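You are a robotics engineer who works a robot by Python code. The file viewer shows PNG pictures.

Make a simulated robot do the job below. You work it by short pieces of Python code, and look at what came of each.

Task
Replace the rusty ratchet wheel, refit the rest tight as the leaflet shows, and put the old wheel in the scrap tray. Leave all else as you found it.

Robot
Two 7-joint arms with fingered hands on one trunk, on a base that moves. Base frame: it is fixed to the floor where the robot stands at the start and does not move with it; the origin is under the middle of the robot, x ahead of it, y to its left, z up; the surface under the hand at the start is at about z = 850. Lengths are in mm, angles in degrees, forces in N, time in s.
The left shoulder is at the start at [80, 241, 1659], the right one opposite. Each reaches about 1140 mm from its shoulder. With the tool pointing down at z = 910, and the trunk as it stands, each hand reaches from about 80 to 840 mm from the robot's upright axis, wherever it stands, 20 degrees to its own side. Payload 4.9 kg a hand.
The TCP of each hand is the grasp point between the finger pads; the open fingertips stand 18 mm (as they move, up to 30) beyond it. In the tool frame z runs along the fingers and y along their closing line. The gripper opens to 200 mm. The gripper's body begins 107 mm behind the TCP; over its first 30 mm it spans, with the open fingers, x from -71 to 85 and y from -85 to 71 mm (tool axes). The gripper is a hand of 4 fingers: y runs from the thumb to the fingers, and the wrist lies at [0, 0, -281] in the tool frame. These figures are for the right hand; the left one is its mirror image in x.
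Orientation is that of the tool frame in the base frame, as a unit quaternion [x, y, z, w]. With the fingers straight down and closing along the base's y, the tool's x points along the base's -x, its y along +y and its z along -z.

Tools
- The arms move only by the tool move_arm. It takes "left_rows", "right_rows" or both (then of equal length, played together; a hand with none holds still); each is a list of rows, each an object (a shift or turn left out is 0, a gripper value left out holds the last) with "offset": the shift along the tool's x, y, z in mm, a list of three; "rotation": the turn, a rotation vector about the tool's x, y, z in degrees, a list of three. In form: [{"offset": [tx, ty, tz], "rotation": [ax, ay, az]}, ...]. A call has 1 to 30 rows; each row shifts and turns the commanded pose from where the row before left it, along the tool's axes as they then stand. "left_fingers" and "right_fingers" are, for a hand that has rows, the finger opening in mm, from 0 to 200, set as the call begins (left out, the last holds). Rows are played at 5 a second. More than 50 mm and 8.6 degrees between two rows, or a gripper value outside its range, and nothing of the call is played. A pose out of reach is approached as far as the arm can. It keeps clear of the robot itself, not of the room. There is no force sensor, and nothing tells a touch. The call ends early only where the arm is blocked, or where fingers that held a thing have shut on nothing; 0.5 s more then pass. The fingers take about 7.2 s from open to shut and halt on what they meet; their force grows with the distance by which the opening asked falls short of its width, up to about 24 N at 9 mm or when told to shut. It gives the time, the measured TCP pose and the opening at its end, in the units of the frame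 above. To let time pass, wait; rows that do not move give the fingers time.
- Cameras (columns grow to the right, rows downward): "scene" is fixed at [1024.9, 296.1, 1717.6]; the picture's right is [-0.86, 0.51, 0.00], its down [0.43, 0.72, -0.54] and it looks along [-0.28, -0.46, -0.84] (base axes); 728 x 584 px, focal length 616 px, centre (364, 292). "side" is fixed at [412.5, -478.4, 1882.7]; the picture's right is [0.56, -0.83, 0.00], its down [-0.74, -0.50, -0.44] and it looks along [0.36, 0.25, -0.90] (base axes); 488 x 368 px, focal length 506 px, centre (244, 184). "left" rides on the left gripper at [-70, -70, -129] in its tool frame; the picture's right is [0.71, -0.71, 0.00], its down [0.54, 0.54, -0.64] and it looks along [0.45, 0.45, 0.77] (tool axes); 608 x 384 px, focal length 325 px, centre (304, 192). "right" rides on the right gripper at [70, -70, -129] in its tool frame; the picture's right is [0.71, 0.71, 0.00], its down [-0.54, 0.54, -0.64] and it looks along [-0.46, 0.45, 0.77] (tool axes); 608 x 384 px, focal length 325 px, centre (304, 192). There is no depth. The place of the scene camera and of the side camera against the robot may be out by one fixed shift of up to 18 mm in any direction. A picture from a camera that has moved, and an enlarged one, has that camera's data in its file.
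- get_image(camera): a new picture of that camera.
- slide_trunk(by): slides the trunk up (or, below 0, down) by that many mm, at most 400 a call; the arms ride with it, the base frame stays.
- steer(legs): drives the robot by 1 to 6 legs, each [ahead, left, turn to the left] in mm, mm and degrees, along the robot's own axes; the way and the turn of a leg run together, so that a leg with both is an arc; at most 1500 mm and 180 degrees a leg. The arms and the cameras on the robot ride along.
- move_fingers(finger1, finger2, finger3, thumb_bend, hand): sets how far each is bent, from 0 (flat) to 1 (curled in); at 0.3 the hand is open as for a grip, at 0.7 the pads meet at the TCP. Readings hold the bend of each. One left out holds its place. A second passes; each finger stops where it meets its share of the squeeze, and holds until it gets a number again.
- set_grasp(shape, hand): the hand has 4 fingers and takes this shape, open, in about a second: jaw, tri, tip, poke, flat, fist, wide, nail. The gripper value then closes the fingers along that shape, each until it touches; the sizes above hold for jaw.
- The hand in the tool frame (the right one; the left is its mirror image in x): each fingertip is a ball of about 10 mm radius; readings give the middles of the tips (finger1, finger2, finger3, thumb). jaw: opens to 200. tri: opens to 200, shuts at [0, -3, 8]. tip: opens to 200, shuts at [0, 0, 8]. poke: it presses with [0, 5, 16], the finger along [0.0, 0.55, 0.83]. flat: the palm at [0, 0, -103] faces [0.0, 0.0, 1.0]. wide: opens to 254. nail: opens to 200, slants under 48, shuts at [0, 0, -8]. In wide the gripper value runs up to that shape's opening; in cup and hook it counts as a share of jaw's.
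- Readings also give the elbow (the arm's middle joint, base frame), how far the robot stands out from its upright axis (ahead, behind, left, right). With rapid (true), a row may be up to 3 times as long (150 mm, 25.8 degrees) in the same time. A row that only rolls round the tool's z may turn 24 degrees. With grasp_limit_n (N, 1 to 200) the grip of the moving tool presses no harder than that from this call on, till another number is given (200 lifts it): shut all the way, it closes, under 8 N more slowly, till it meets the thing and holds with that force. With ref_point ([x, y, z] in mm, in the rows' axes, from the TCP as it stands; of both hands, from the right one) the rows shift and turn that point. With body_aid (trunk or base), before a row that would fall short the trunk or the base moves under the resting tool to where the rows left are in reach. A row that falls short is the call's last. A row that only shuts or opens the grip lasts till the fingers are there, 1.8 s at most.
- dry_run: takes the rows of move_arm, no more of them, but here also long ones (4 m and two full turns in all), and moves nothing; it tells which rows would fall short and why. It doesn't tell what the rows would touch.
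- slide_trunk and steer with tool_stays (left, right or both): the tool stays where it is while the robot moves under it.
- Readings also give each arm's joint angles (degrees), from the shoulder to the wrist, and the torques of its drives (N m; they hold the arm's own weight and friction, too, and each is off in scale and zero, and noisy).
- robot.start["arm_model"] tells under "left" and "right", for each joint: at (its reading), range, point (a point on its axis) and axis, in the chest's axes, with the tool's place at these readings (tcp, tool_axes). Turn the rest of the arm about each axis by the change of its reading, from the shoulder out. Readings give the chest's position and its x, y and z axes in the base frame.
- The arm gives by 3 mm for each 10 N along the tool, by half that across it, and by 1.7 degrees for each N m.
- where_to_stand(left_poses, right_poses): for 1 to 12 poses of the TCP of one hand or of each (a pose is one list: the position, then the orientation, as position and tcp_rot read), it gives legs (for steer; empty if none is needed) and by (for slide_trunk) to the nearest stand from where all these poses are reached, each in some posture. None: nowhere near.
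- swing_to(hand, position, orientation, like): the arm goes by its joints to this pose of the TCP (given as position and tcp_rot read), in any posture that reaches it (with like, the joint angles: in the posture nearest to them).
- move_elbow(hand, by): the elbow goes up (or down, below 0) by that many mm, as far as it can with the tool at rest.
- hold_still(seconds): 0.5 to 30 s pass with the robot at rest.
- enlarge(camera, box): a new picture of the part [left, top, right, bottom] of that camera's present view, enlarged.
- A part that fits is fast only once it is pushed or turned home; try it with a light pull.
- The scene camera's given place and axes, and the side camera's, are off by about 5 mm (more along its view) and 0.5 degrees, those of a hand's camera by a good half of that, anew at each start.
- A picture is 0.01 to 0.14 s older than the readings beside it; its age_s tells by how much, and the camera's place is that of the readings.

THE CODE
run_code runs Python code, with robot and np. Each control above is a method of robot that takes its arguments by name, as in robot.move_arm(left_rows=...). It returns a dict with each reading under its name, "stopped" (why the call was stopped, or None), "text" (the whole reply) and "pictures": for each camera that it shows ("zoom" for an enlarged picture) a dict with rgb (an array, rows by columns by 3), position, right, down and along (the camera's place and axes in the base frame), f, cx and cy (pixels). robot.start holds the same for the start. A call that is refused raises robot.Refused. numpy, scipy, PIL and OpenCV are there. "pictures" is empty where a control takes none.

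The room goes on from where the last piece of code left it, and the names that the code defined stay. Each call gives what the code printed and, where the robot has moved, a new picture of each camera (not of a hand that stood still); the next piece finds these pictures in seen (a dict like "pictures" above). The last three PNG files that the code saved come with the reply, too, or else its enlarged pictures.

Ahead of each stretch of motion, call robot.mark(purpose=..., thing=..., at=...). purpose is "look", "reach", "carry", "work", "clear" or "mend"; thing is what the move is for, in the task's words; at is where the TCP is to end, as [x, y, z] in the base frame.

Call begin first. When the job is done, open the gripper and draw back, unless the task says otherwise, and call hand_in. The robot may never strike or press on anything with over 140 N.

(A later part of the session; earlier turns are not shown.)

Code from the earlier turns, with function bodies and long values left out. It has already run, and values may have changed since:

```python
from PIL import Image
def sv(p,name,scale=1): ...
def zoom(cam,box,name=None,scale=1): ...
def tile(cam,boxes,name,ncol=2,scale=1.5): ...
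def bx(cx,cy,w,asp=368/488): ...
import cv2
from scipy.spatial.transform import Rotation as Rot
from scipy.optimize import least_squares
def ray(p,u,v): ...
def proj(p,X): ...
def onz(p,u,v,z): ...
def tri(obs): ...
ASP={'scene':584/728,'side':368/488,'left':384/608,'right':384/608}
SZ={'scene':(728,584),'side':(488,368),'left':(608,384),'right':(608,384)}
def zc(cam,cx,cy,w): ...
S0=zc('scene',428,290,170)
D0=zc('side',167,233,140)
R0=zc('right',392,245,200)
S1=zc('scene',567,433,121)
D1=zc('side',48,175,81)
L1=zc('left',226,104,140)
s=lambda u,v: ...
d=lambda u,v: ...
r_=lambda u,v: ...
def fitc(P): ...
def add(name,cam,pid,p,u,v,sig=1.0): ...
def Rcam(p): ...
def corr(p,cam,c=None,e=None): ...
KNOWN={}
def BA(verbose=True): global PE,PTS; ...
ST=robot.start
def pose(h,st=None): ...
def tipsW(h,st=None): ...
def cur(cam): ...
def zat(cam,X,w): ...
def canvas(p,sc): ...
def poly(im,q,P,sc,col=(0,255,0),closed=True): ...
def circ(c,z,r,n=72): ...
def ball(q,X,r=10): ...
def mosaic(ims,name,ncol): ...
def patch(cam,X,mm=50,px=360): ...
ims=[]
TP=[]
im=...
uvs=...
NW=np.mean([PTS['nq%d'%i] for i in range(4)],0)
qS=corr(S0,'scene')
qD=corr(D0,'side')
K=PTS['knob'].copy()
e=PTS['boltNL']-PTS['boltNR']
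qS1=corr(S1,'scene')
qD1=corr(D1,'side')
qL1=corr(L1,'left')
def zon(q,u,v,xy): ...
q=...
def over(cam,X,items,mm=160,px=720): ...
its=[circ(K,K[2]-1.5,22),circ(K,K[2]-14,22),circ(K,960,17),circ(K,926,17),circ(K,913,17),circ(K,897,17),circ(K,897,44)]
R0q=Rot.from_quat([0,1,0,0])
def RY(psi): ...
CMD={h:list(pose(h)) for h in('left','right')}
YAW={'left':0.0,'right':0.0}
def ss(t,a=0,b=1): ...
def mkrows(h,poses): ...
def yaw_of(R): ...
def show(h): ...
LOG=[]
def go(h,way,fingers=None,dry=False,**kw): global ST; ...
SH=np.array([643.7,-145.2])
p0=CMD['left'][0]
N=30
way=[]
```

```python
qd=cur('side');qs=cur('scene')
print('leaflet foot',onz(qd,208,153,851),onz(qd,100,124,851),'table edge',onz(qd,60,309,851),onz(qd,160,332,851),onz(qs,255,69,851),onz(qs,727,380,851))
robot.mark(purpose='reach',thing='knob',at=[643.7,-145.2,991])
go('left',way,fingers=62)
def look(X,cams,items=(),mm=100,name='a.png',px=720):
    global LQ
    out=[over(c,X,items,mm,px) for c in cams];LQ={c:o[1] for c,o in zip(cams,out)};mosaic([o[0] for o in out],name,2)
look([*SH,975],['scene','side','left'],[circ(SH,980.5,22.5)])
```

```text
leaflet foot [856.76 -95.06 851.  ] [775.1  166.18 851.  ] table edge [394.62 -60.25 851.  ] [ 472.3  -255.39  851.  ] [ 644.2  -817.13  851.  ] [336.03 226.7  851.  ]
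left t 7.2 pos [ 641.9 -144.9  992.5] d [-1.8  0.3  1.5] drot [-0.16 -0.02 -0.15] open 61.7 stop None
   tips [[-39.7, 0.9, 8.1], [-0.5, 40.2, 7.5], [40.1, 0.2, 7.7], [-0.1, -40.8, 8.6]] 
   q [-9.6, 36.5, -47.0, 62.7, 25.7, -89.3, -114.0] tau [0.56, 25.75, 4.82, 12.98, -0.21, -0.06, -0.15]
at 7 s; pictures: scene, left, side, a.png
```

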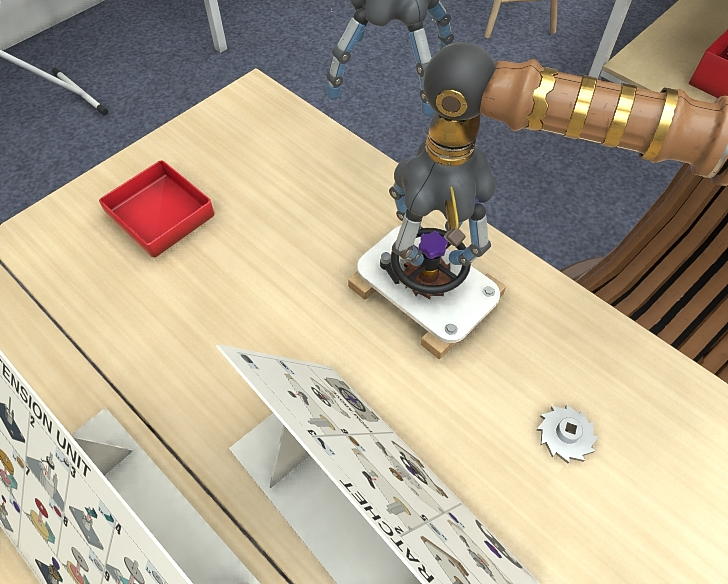

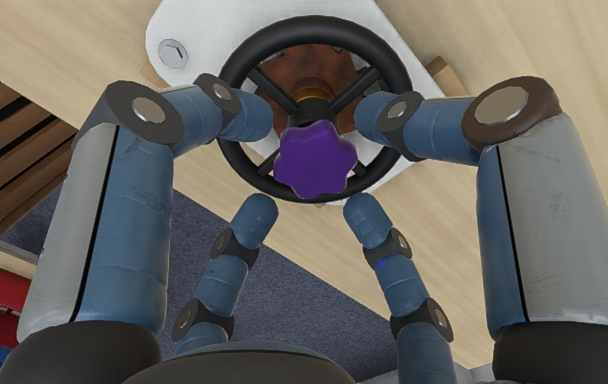

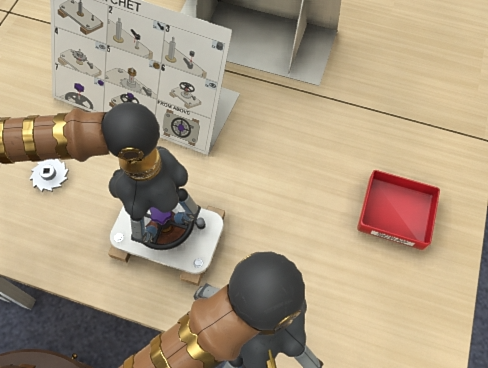

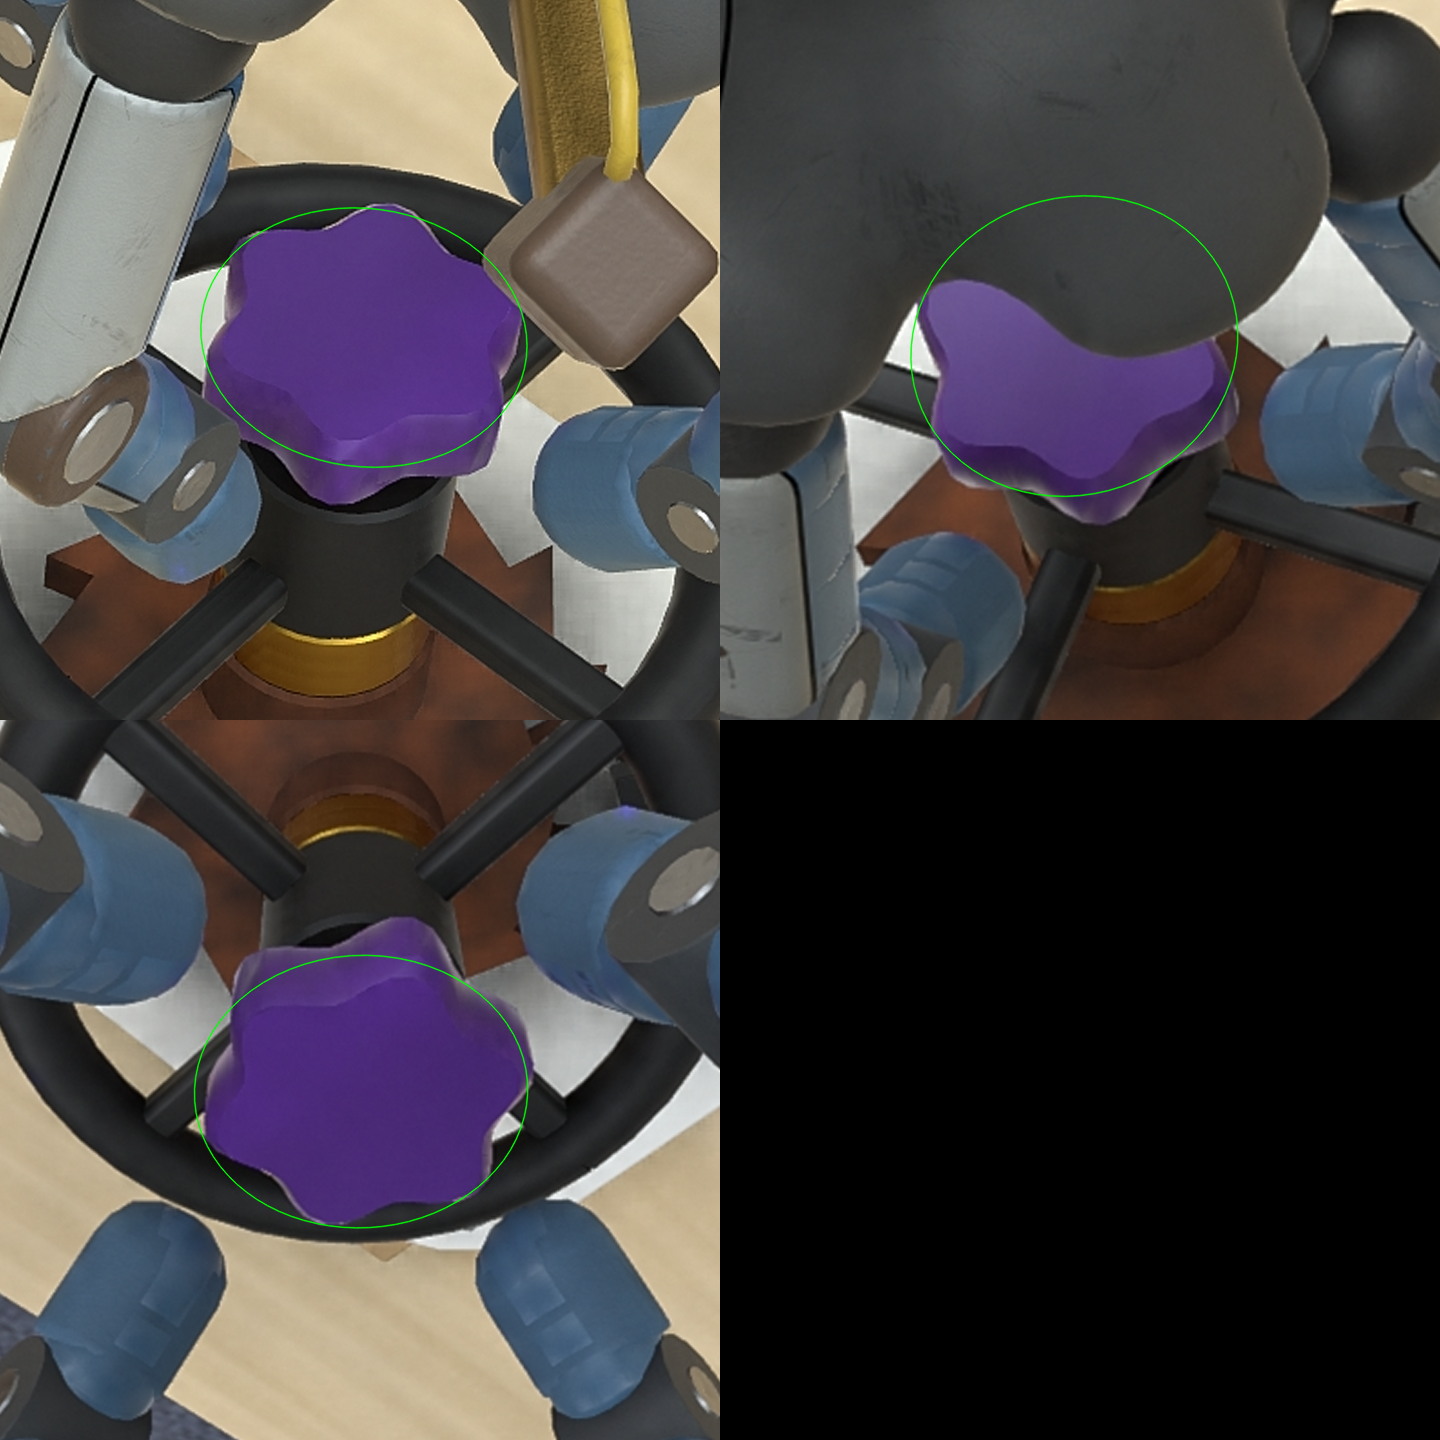

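```python
for st in (robot.start,ST):
    p,R=pose('left',st);c=st['pictures']['left'];print(R.inv().apply(c['position']-p),[np.round(R.inv().apply(c[k]),4).tolist() for k in('right','along')],st['chest position'],st['robot x, y, heading'],st['right_position'])
L2=zc('left',310,160,300);q=corr(L2,'left');im=canvas(L2,2.4)
p,R=pose('left')
for t in [(-40.3,0,8),(0,40.3,8),(40.3,0,8),(0,-40.3,8)]: poly(im,q,ball(q,p+R.apply(t)),2.4)
poly(im,q,circ(SH,981.9,20.5),2.4,(255,255,0));poly(im,q,circ(SH,960,17),2.4,(255,255,0));poly(im,q,circ(SH,898,17),2.4,(255,255,0))
Image.fromarray(im).save('a.png')
ims=[];TP=[]
for n in('boltNL','boltFL','footNL_o','footFR_o','footFR_i','knob'):
    try:
        pp=patch('left',PTS[n],50);im=pp['rgb'].copy();poly(im,corr(pp,'left'),circ(PTS[n],PTS[n][2],{'b':10,'f':1,'k':20.5}[n[0]]),1);ims.append(im);TP.append((n,pp))
    except Exception as e: print(n,e)
mosaic(ims,'b.png',3)
```

```text
[ -68.8   -70.44 -129.04] [[0.7089, -0.7053, 0.0009], [0.4537, 0.4569, 0.7651]] [5.3, -2.3, 1658.1] [-0.7, 0.3, -0.2] [542.0, -433.5, 1068.0]
Traceback (most recent call last):
  File "code12", line 3, in <module>
    p,R=pose('left',st);c=st['pictures']['left'];print(R.inv().apply(c['position']-p),[np.round(R.inv().apply(c[k]),4).tolist() for k in('right','along')],st['chest position'],st['robot x, y, heading'],st['right_position'])
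                          ~~~~~~~~~~~~~~^^^^^^^^
KeyError: 'left'
at 7 s; pictures: none, as the robot has not moved
```

```python
print(ST['pictures'].keys(),ST['text'])
for h in('left','right'):
    p,R=pose(h);c=robot.get_image(camera=h)['pictures'][h];print(c['position'],R.inv().apply(c['position']-p),[np.round(R.inv().apply(c[k]),4).tolist() for k in('right','along')])
L2=zc('left',310,160,300);q=corr(L2,'left');im=canvas(L2,2.4)
p,R=pose('left')
for t in [(-40.3,0,8),(0,40.3,8),(40.3,0,8),(0,-40.3,8)]: poly(im,q,ball(q,p+R.apply(t)),2.4)
poly(im,q,circ(SH,981.9,20.5),2.4,(255,255,0));poly(im,q,circ(SH,960,17),2.4,(255,255,0));poly(im,q,circ(SH,898,17),2.4,(255,255,0))
Image.fromarray(im).save('a.png')
ims=[];TP=[]
for n in('boltNL','boltFL','footNL_o','footFR_o','footFR_i','knob'):
    try:
        pp=patch('left',PTS[n],50);im=pp['rgb'].copy();poly(im,corr(pp,'left'),circ(PTS[n],PTS[n][2],{'b':10,'f':1,'k':20.5}[n[0]]),1);ims.append(im);TP.append((n,pp))
    except Exception as e: print(n,e)
mosaic(ims,'b.png',3)
```

```text
dict_keys([]) clock: 7.2
left_position: [641.9, -144.9, 992.5]
left_tcp_rot: [0.798, -0.603, 0.001, 0.001]
left_opening: 61.7
left_shape: jaw
left_bend: [0.58, 0.58, 0.58, 0.58]
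left_fingertips: [[-39.7, 0.9, 8.1], [-0.5, 40.2, 7.5], [40.1, 0.2, 7.7], [-0.1, -40.8, 8.6]]
left_joint angles: [-9.6, 36.5, -47.0, 62.7, 25.7, -89.3, -114.0]
left_joint torques: [0.56, 25.75, 4.82, 12.98, -0.21, -0.06, -0.15]
left_elbow: [358.8, 162.6, 1316.0]
right_position: [542.0, -433.1, 1067.8]
right_tcp_rot: [0.0, 1.0, 0.001, -0.001]
right_opening: 200.0
right_shape: jaw
right_bend: [0.3, 0.3, 0.3, 0.3]
right_fingertips: [[109.3, 0.4, 8.1], [0.1, 109.0, 7.7], [-109.5, 0.2, 8.2], [-0.4, -110.4, 8.0]]
right_joint angles: [19.4, 7.8, 3.6, 106.2, -0.5, -113.9, -113.1]
right_joint torques: [0.43, 19.19, -0.44, 12.11, -0.24, -0.09, 0.07]
right_elbow: [176.4, -277.1, 1222.5]
left joints allow a turn about the tool's z of: [70.0, -310.0]
trunk travel left (down, up): [-676.0, 164.0]
robot x, y, heading: [-0.7, 0.3, -0.2]
stands out: [734.0, 300.0, 328.0, 554.0]
chest position: [5.9, -2.6, 1658.1]
chest axes: [[1.0, 0.0, -0.0039], [0.0, 1.0, 0.0015], [0.0039, -0.0015, 1.0]]
[ 691.   -58.4 1120.5] [ -69.45  -70.81 -128.22] [[0.7074, -0.7069, 0.0016], [0.4527, 0.4548, 0.7669]]
[ 471.1 -504.6 1197. ] [  71.16  -71.24 -129.2 ] [[0.7065, 0.7077, 0.0005], [-0.4549, 0.4537, 0.7663]]
at 7 s; pictures: a.png, b.png
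```

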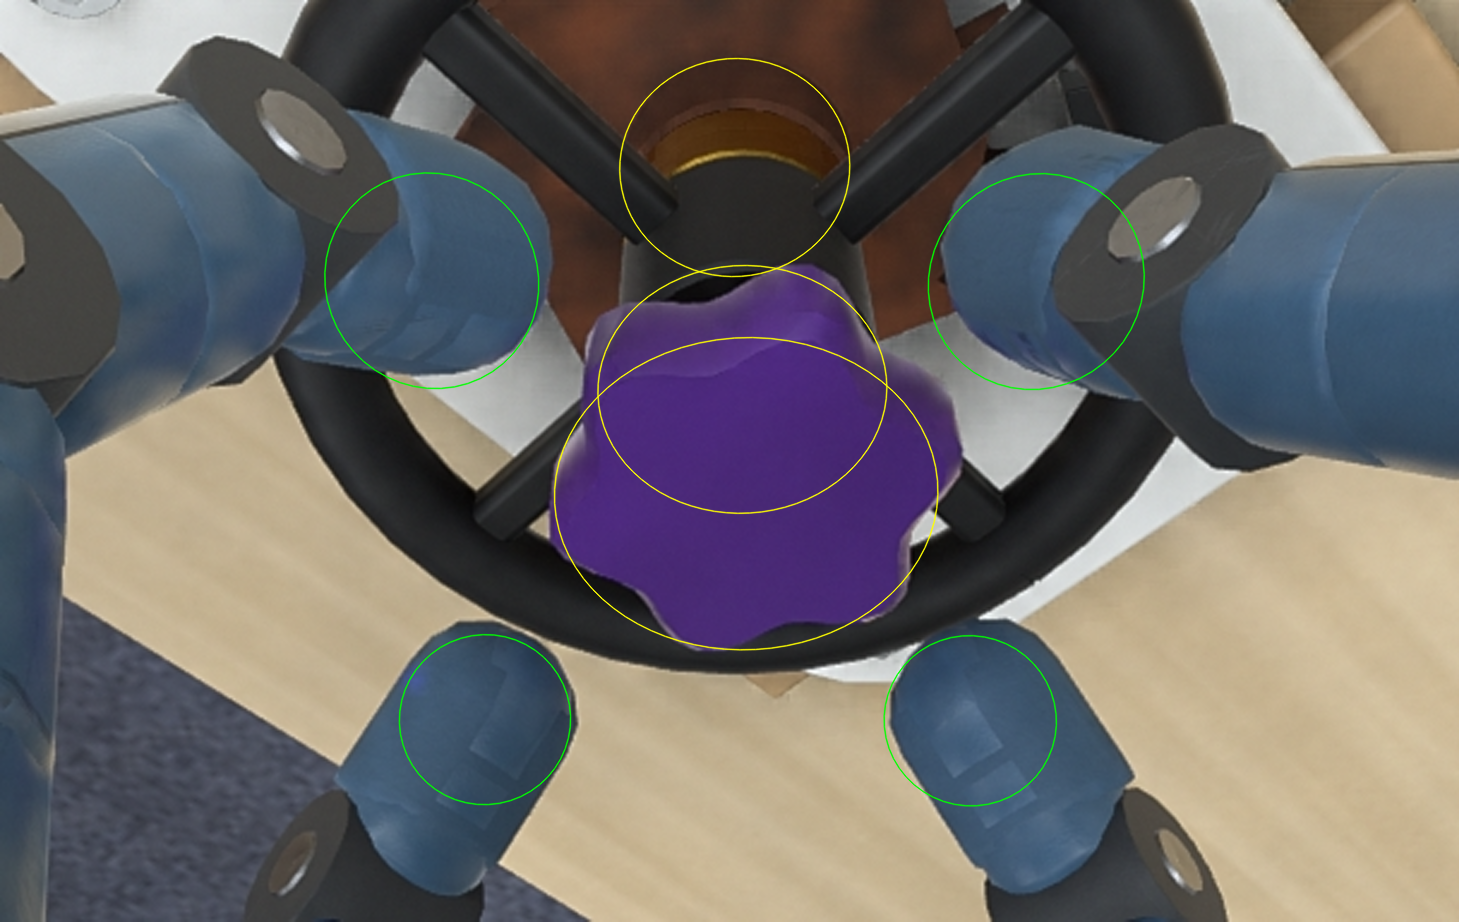

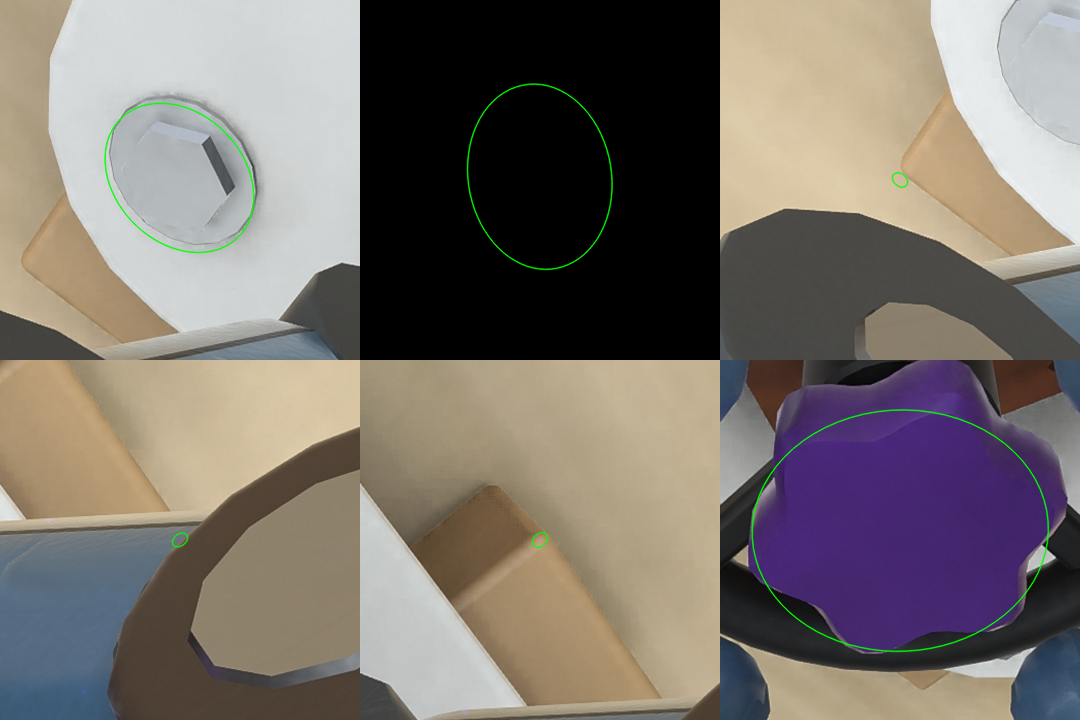

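```python
OFF={'left':np.array([-70,-70,-129.]),'right':np.array([70,-70,-129.])}
def CR(h):
    s=1 if h=='left' else -1
    al=np.array([s*np.sin(np.radians(40))/2**.5,np.sin(np.radians(40))/2**.5,np.cos(np.radians(40))]);ri=np.array([1,-s,0])/2**.5
    return np.stack([ri,np.cross(al,ri),al],1)
def cpose(h,c=None):
    c=c or robot.get_image(camera=h)['pictures'][h];R=Rot.from_matrix(Rcam(c)@CR(h).T);return np.array(c['position'])-R.apply(OFF[h]),R
for h in('left','right'):
    p,R=cpose(h,robot.start['pictures'][h]);p2,R2=pose(h,robot.start);print(h,p,p-p2,(R*R0q.inv()).as_rotvec(degrees=True),(R2*R0q.inv()).as_rotvec(degrees=True))
p,R=cpose('left');print(p,(R*CMD['left'][1].inv()).as_rotvec(degrees=True))
add('boltNL','left',1,TP[0][1],182,171,2);add('footFR_i','left',1,TP[4][1],182,183,4);add('footNL_o','left',1,TP[2][1],180,167,4);add('knob','left',1,L2,757.7/2.4,493.9/2.4,1.5)
for i,(t,uv) in enumerate([((-40.3,0,8),(440,255)),((0,40.3,8),(487,713)),((40.3,0,8),(979,711)),((0,-40.3,8),(1055,255))]):
    n='foot_t1%d'%i;X=p+R.apply(t);KNOWN[n]=(X,0.4);print(proj(corr(L2,'left'),X)*2.4);add(n,'left',1,L2,uv[0]/2.4,uv[1]/2.4,5)
sol=BA();print(PE)
```

```text
left [ 582.53   64.35 1060.98] [-1.07 -0.05  0.18] [ 0.09  0.14 -0.03] [0.   0.11 0.11]
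right [ 540.95 -434.8  1068.17] [-1.05 -1.3   0.17] [ 0.03  0.05 -0.05] [0.11 0.11 0.  ]
[ 642.7  -144.93  991.58] [-0.04  0.02 -0.18]
[441.22 274.34]
[492.01 711.61]
[974.58 712.36]
[1041.25  274.95]
rms 0.38822390481504154 max 2.10257547516278 shift [-0.19 -6.72  2.52]
scene [-1.94 -8.39  3.87  0.11 -0.03 -0.26]
side [ 6.74  0.67 -1.96  0.06  0.48 -0.16]
left [-4.21 -0.46  0.63  0.21 -0.05 -0.11]
right [-1.6  -2.11 -3.94  0.08  0.23 -0.03]
boltFL [665.36 -47.55 887.21] [0.49 0.48 0.87]
boltNL [573.26 -73.73 887.21] [0.5  0.39 0.87]
boltNR [ 621.62 -243.22  887.2 ] [0.51 0.56 0.87]
cap [ 690.5  -200.7   915.23] [0.48 0.55 0.86]
knob [ 644.26 -144.86  981.89] [0.44 0.53 0.83]
{('left', 0): array([ 0.11, -0.08, -0.03, -0.02, -0.03, -0.01]), ('left', 1): array([-0.13, -0.08,  0.02, -0.01,  0.01,  0.02]), ('right', 0): array([-0.02, -0.07, -0.  ,  0.01,  0.02,  0.02])}
at 7 s; pictures: none, as the robot has not moved
```

```python
def sync(h):
    p,R=cpose(h);CMD[h]=[p,R]
def show(h):
    p,R=cpose(h);print(h,'t',ST['clock'],'pos',p,'d',p-CMD[h][0],'drot',(R*CMD[h][1].inv()).as_rotvec(degrees=True),'open',ST[h+'_opening'],'stop',ST['stopped'])
    print('   tips',ST[h+'_fingertips'],'\n   q',ST[h+'_joint angles'],'tau',ST[h+'_joint torques'])
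sync('left');sync('right')
SH=np.array([644.1,-144.9])
robot.mark(purpose='reach',thing='knob',at=[644.1,-144.9,983])
go('left',[(*SH,987,-254),(*SH,983,-254)],fingers=54)
go('left',[(*SH,983,-254)],fingers=0)
K0=[over(c,[*SH,975],[],100)[0] for c in('left',)]
robot.mark(purpose='work',thing='knob',at=[644.1,-144.9,983])
go('left',[(*SH,983,-254+a) for a in(4,9,15,20)])
def basecheck():
    its=[circ(PTS[n],PTS[n][2],10) for n in('boltFL','boltNL','boltNR')]+[circ(PTS['cap'],PTS['cap'][2],8)]
    return [over(c,[*SH,915],its,260)[0] for c in('scene','side')]
mosaic(K0+[over('left',[*SH,975],[],100)[0]]+basecheck(),'a.png',2)
```

```text
left t 8.1 pos [ 642.97 -144.79  981.96] d [-1.13  0.11 -1.04] drot [-0.06  0.09 -0.02] open 53.5 stop None
   tips [[-35.0, 0.2, 6.7], [0.0, 33.8, 7.1], [34.7, -0.1, 6.9], [0.2, -35.4, 6.3]] 
   q [-10.1, 36.6, -46.9, 61.0, 25.8, -87.9, -114.2] tau [0.82, 26.22, 4.97, 12.9, -0.31, 0.0, -0.05]
left t 9.5 pos [ 643.08 -144.71  981.56] d [-1.02  0.19 -1.44] drot [-0.09  0.02  0.02] open 38.2 stop None
   tips [[-26.9, -0.1, 7.7], [0.0, 28.4, 8.7], [29.0, 0.2, 8.1], [-0.2, -28.3, 8.0]] 
   q [-10.1, 36.6, -46.9, 61.0, 25.8, -87.9, -114.2] tau [-0.06, 26.13, 4.99, 13.0, 0.06, -0.05, -0.06]
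left t 10.8 pos [ 643.16 -145.87  980.  ] d [-0.94 -0.97 -3.  ] drot [-0.13 -0.11 -0.4 ] open 38.2 stop None
   tips [[-26.8, -3.3, 7.9], [-4.5, 26.7, 7.3], [27.6, 3.8, 7.5], [0.5, -26.9, 7.1]] 
   q [-11.7, 35.4, -43.0, 61.3, 23.1, -88.4, -96.0] tau [1.33, 27.93, 5.43, 13.39, -0.48, -0.67, 0.29]
at 11 s; pictures: scene, left, side, a.png
```

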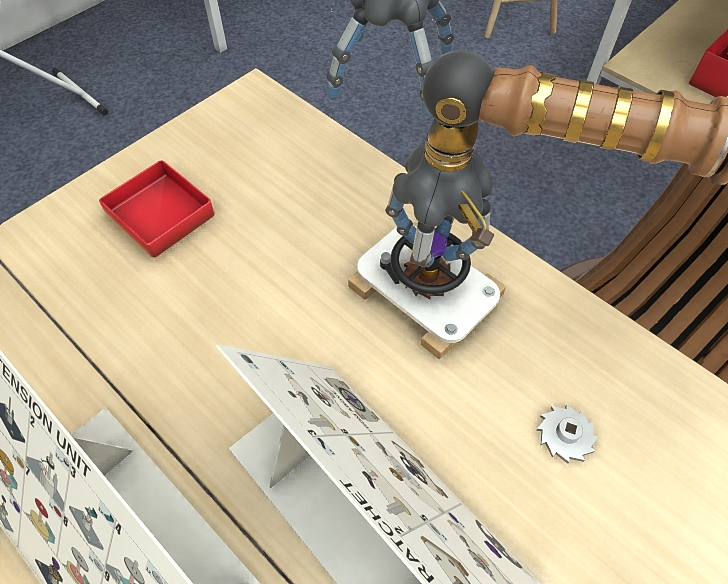

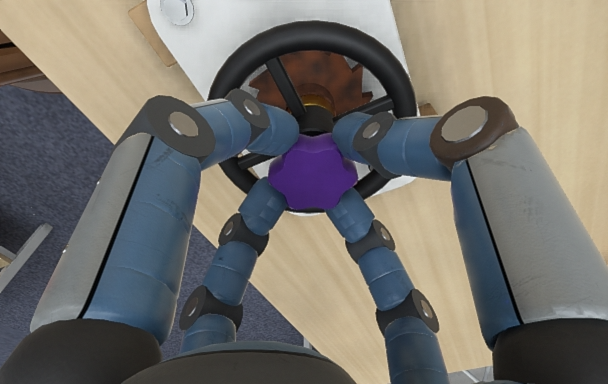

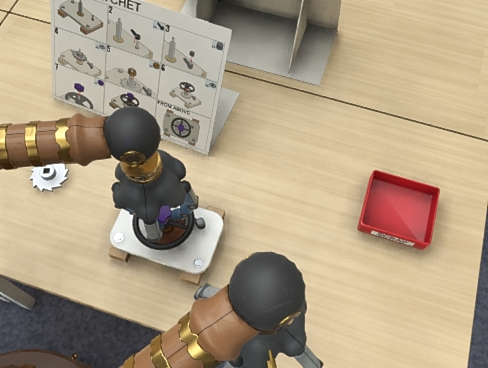

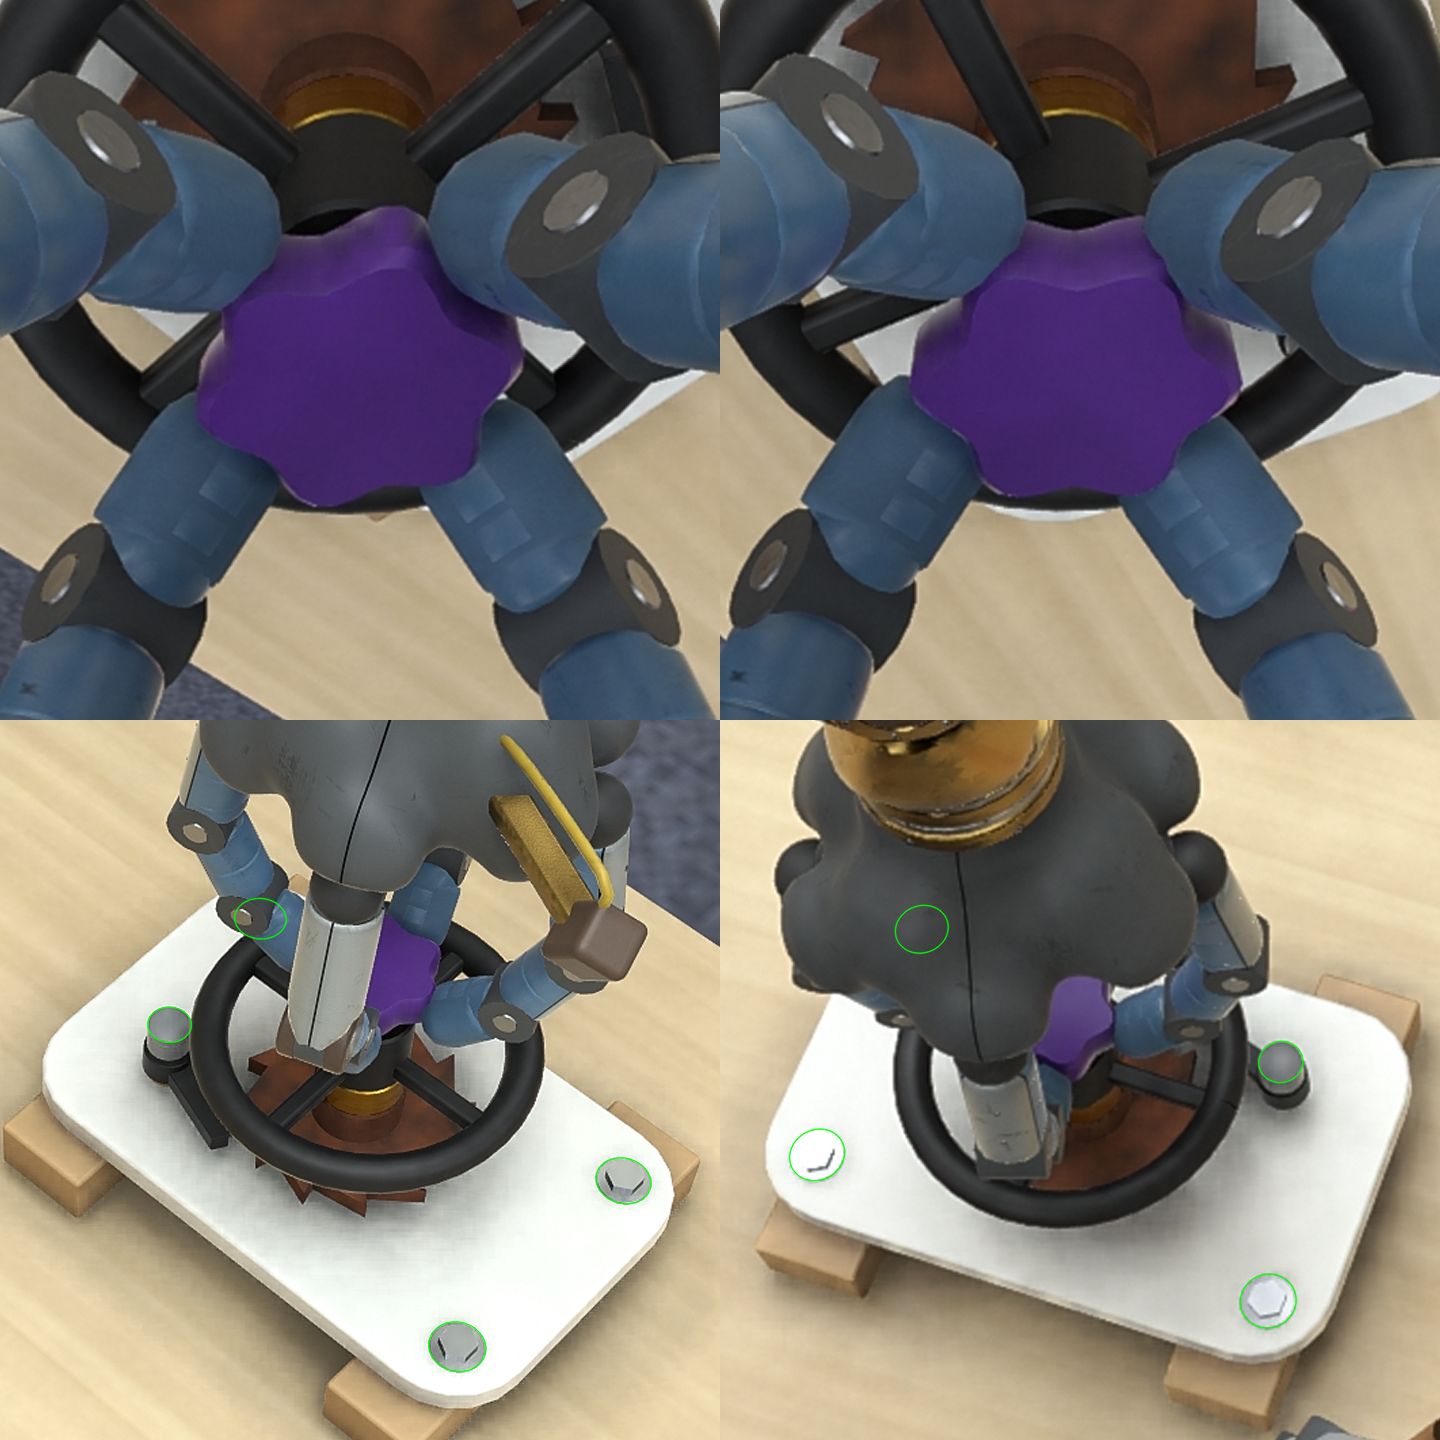

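```python
def turn(h,xy,z0,z1,a1,step=20,**kw):
    a0=YAW[h];n=int(np.ceil(abs(a1-a0)/step))+1
    w=np.ones(n);w[0]=w[-1]=0.5;t=np.cumsum(w)/w.sum()
    go(h,[(*xy,z0+(z1-z0)*s,a0+(a1-a0)*s) for s in t],**kw)
turn('left',SH,983,983,-164,step=14)
mosaic([over('left',[*SH,975],[],100)[0],over('scene',[*SH,975],[],100)[0]]+basecheck(),'a.png',2)
```

```text
left t 12.5 pos [ 641.76 -146.14  981.7 ] d [-2.34 -1.24 -1.3 ] drot [-0.09 -0.08  0.11] open 37.7 stop None
   tips [[-24.7, 2.1, 6.8], [1.9, 27.7, 7.8], [29.3, -1.6, 8.5], [0.5, -26.9, 7.1]] 
   q [-18.7, 32.6, -28.7, 61.2, 15.1, -90.2, -30.3] tau [3.44, 30.11, 4.59, 15.07, -2.54, 0.57, -0.1]
at 12 s; pictures: scene, left, side, a.png
```

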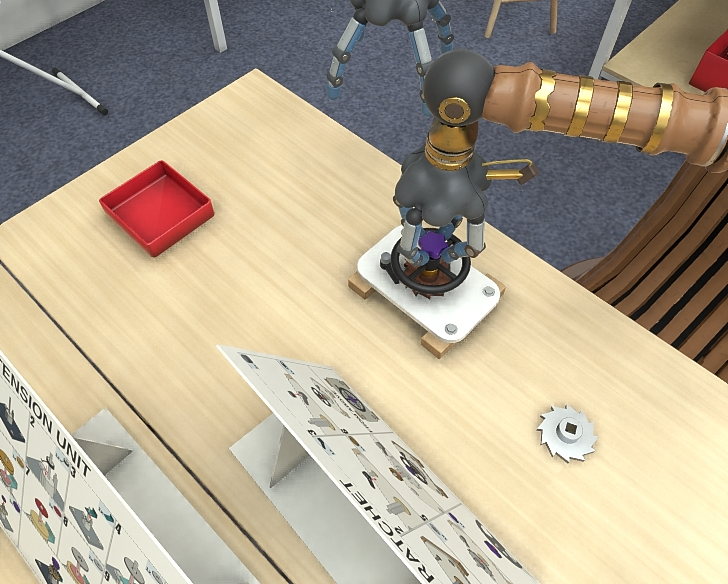

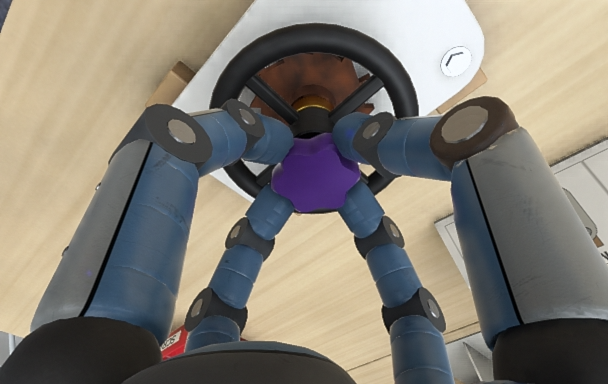

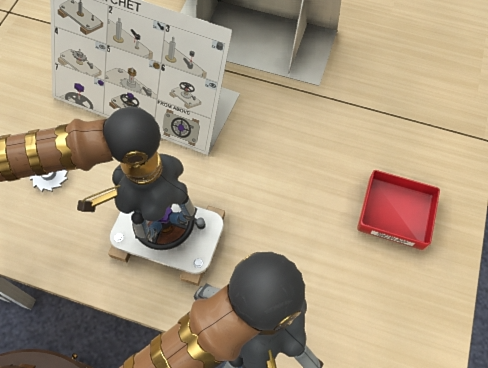

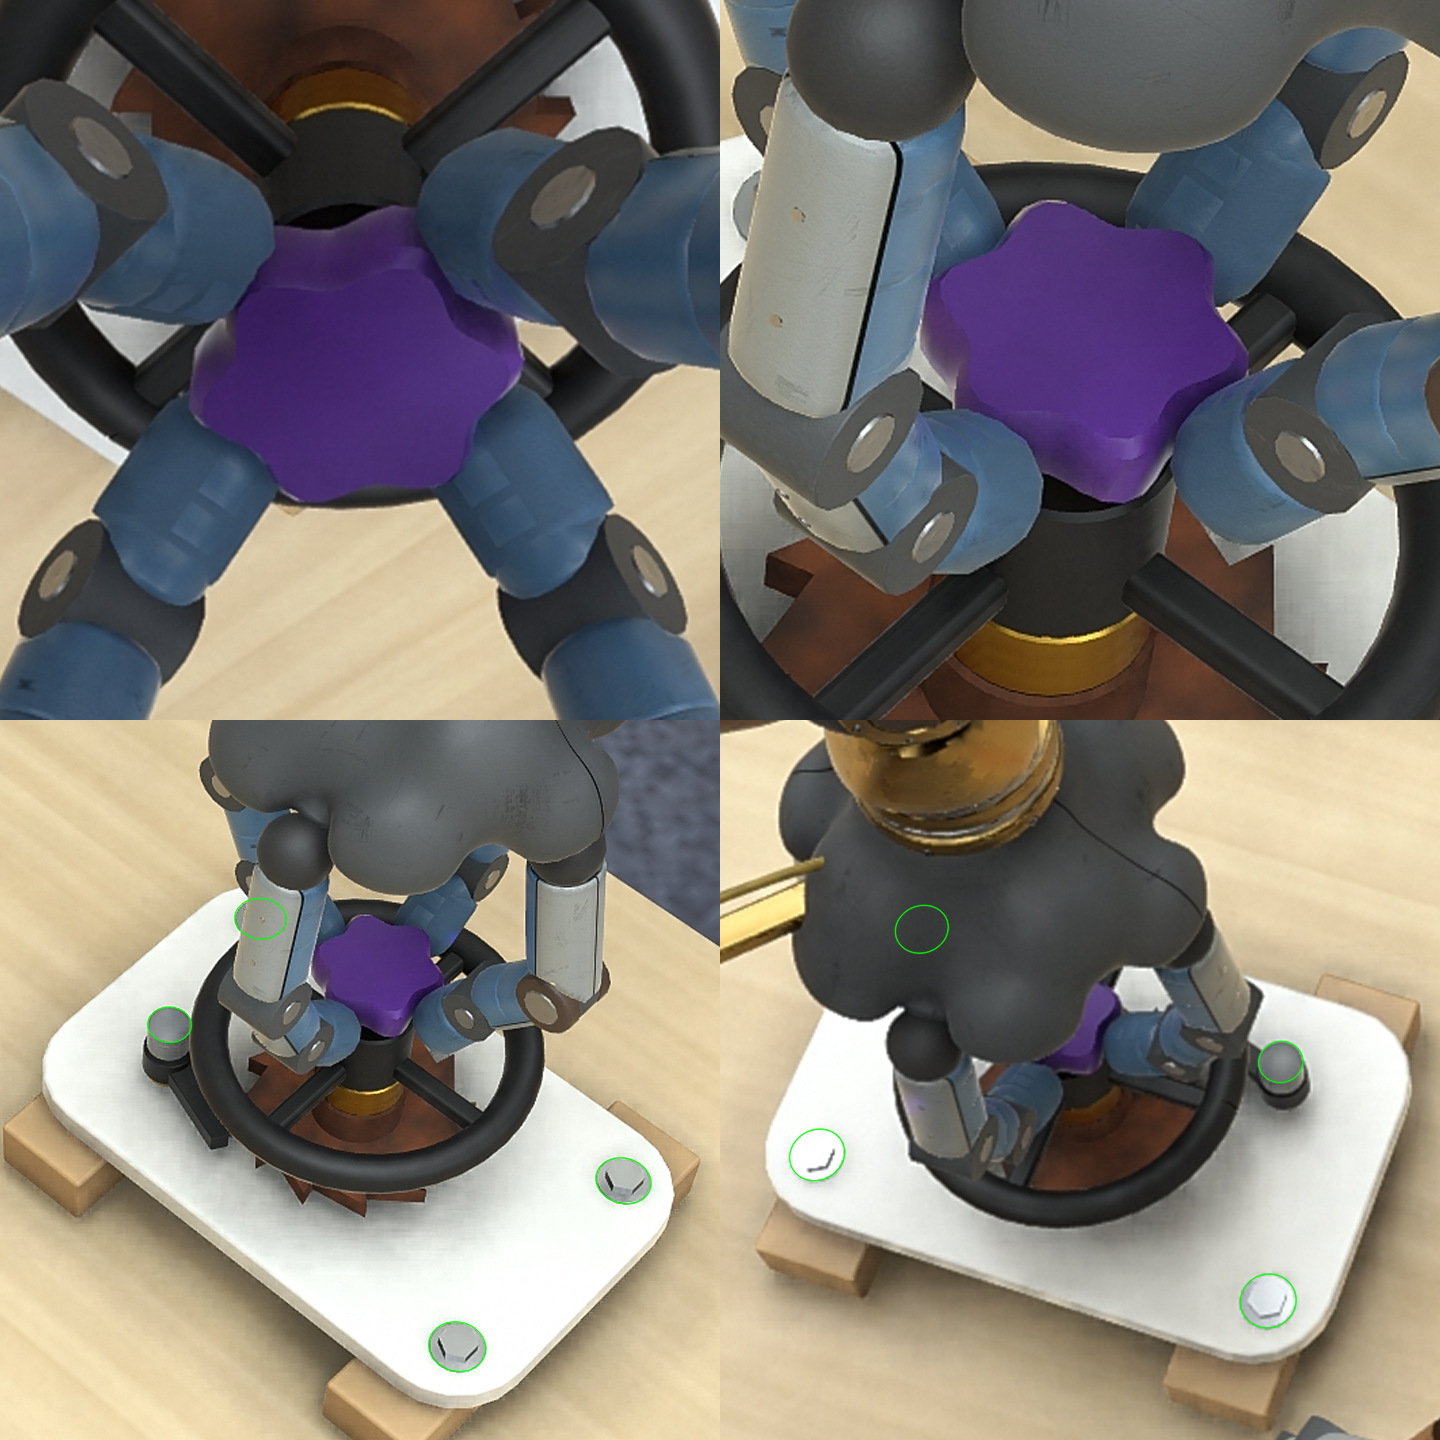

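```python
from scipy.ndimage import map_coordinates
def purple(rgb):
    f=cv2.GaussianBlur(rgb.astype(np.float32),(0,0),0.8);r,g,b=f[...,0],f[...,1],f[...,2]
    m=((r-g>9)&(b-g>22)).astype(np.uint8)
    cs,_=cv2.findContours(m,cv2.RETR_EXTERNAL,cv2.CHAIN_APPROX_NONE)
    cs=[c for c in cs if len(c)>60]
    return np.concatenate([c[:,0,:] for c in cs]).astype(float)[::3]+0.5 if cs else np.zeros((0,2))
def rays(q,uv):
    d=np.array(q['along'])+np.outer((uv[:,0]-q['cx'])/q['f'],q['right'])+np.outer((uv[:,1]-q['cy'])/q['f'],q['down']);return d
KS=np.array([20.3,2.0,13.0,1.5])
def knob_res(x,shape,views):
    out=[]
    hs=np.linspace(0,1,14)
    for q,d in views:
        dep=hs*shape[2];z=x[2]-dep
        t=(z[None,:]-q['position'][2])/d[:,2:3]
        X=q['position'][0]+t*d[:,0:1]-x[0];Y=q['position'][1]+t*d[:,1:2]-x[1]
        ch=np.maximum(0,shape[3]-dep)+np.maximum(0,shape[3]-(shape[2]-dep))
        r=np.hypot(X,Y)-(shape[0]+shape[1]*np.cos(6*(np.arctan2(Y,X)-np.radians(x[3])))-ch)
        out.append(r.min(1))
    return np.concatenate(out)
V=[(q,rays(q,purple(q['rgb']))) for q in(corr(S0,'scene'),corr(D0,'side'),corr(L2,'left'))]
s_=least_squares(lambda x:knob_res(x[:4],np.r_[x[4:],1.5],V),[*SH,982,46,*KS[:3]],loss='cauchy',f_scale=0.25);print(s_.x,np.median(abs(s_.fun)));KS=np.r_[s_.x[4:],1.5];KB=s_.x[:4].copy()
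def fitknob(qs,z0,free=False,xy=None):
    xy=KB[:2] if xy is None else xy
    V=[(q,rays(q,purple(q['rgb']))) for q in qs];best=None
    for a in range(0,60,15):
        if free: s=least_squares(lambda x:knob_res(x,KS,V),[*xy,z0,a],loss='cauchy',f_scale=0.2)
        else: s=least_squares(lambda x:knob_res([*xy,*x],KS,V),[z0,a],loss='cauchy',f_scale=0.2)
        if best is None or s.cost<best.cost: best=s
    x=best.x.copy();x[-1]%=60;return x,round(float(np.mean(abs(best.fun)<0.3)),2)
print('start',fitknob([corr(S0,'scene')],982))
def knobnow(z0):
    qs=[corr(patch(c,np.array([*SH,z0-7]),80,560),c) for c in('scene','side','left')]
    print('knob scene',fitknob(qs[:1],z0),'left',fitknob(qs[2:],z0),'all free',fitknob(qs,z0,True))
knobnow(983)
```

```text
[ 643.62 -145.09  983.11   45.61   20.41    2.22   13.64] 0.24714900092150316
start (array([983.6 ,  45.85]), 0.52)
knob scene (array([983.49,  11.47]), 0.52) left (array([982.94,  11.93]), 0.36) all free (array([ 643.34, -145.29,  983.07,   11.58]), 0.4)
at 12 s; pictures: 161_zoom.png, 164_zoom.png, 167_zoom.png
```

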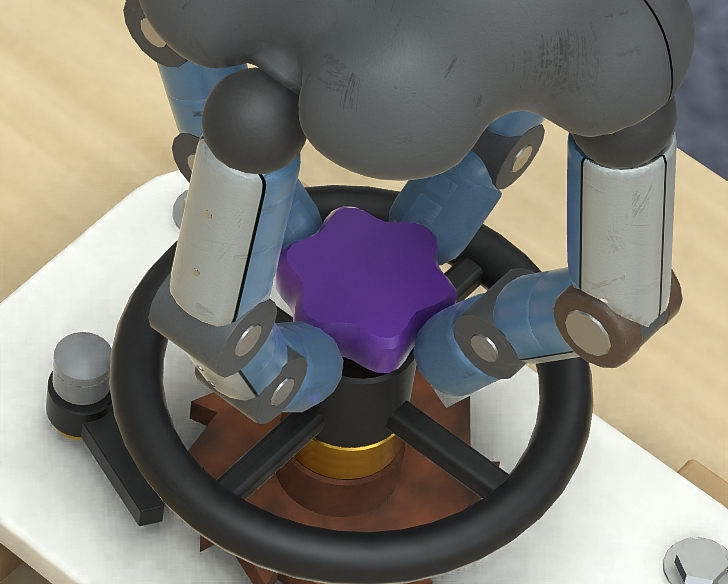

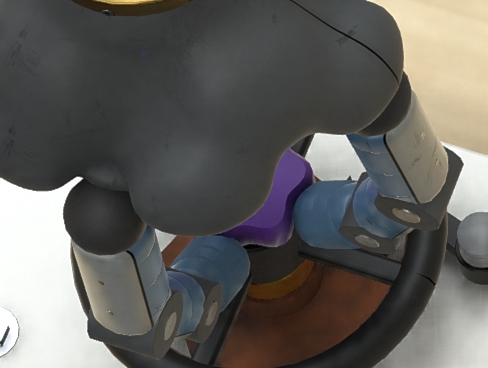

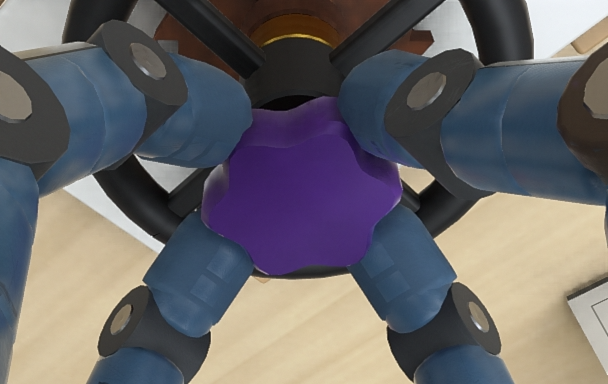

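```python
print([l for l in ST['text'].split('\n') if 'allow' in l])
SH=np.array([643.8,-145.1])
def turn(h,xy,z0,z1,a1,step=20,ref=(0,0),**kw):
    # turn about the point ref (tool x,y), which is held over xy
    a0=YAW[h];n=int(np.ceil(abs(a1-a0)/step))+1
    w=np.ones(n);w[0]=w[-1]=0.5;t=np.cumsum(w)/w.sum();way=[]
    for s in t:
        a=a0+(a1-a0)*s;c=np.array(xy)-RY(a).apply([*ref,0])[:2];way.append((*c,z0+(z1-z0)*s,a))
    go(h,way,**kw)
robot.mark(purpose='work',thing='knob',at=[643.8,-145.1,983.5])
try:
    turn('left',SH,983,983.6,28,step=20,ref=(2.3,0.3))
except robot.Refused as e:
    print('refused',e)
    turn('left',SH,983,983.6,28,step=20,ref=(2.3,0.3),rapid=True)
print([l for l in ST['text'].split('\n') if 'allow' in l])
knobnow(984)
mosaic([over('left',[*SH,975],[],100)[0],over('scene',[*SH,975],[],100)[0]]+basecheck(),'a.png',2)
```

```text
["left joints allow a turn about the tool's z of: [160.0, -220.0]"]
refused row 1 steps farther than a row can; nothing moved
left t 15.1 pos [ 644.68 -143.5   982.49] d [-1.3   0.78 -1.11] drot [ 0.3   0.08 -0.04] open 37.6 stop None
   tips [[-25.4, -0.2, 6.7], [-0.1, 27.5, 7.9], [29.3, 0.0, 8.7], [0.5, -26.9, 7.1]] 
   q [-38.2, 31.2, 6.9, 60.4, -3.8, -91.3, 150.2] tau [1.99, 27.09, -1.56, 15.12, -1.07, -0.28, -0.1]
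["left joints allow a turn about the tool's z of: [350.0, -30.0]"]
knob scene (array([984.25,  19.84]), 0.4) left (array([984.42,  20.47]), 0.23) all free (array([ 643.9 , -144.67,  984.69,   20.25]), 0.28)
at 15 s; pictures: scene, left, side, a.png
```

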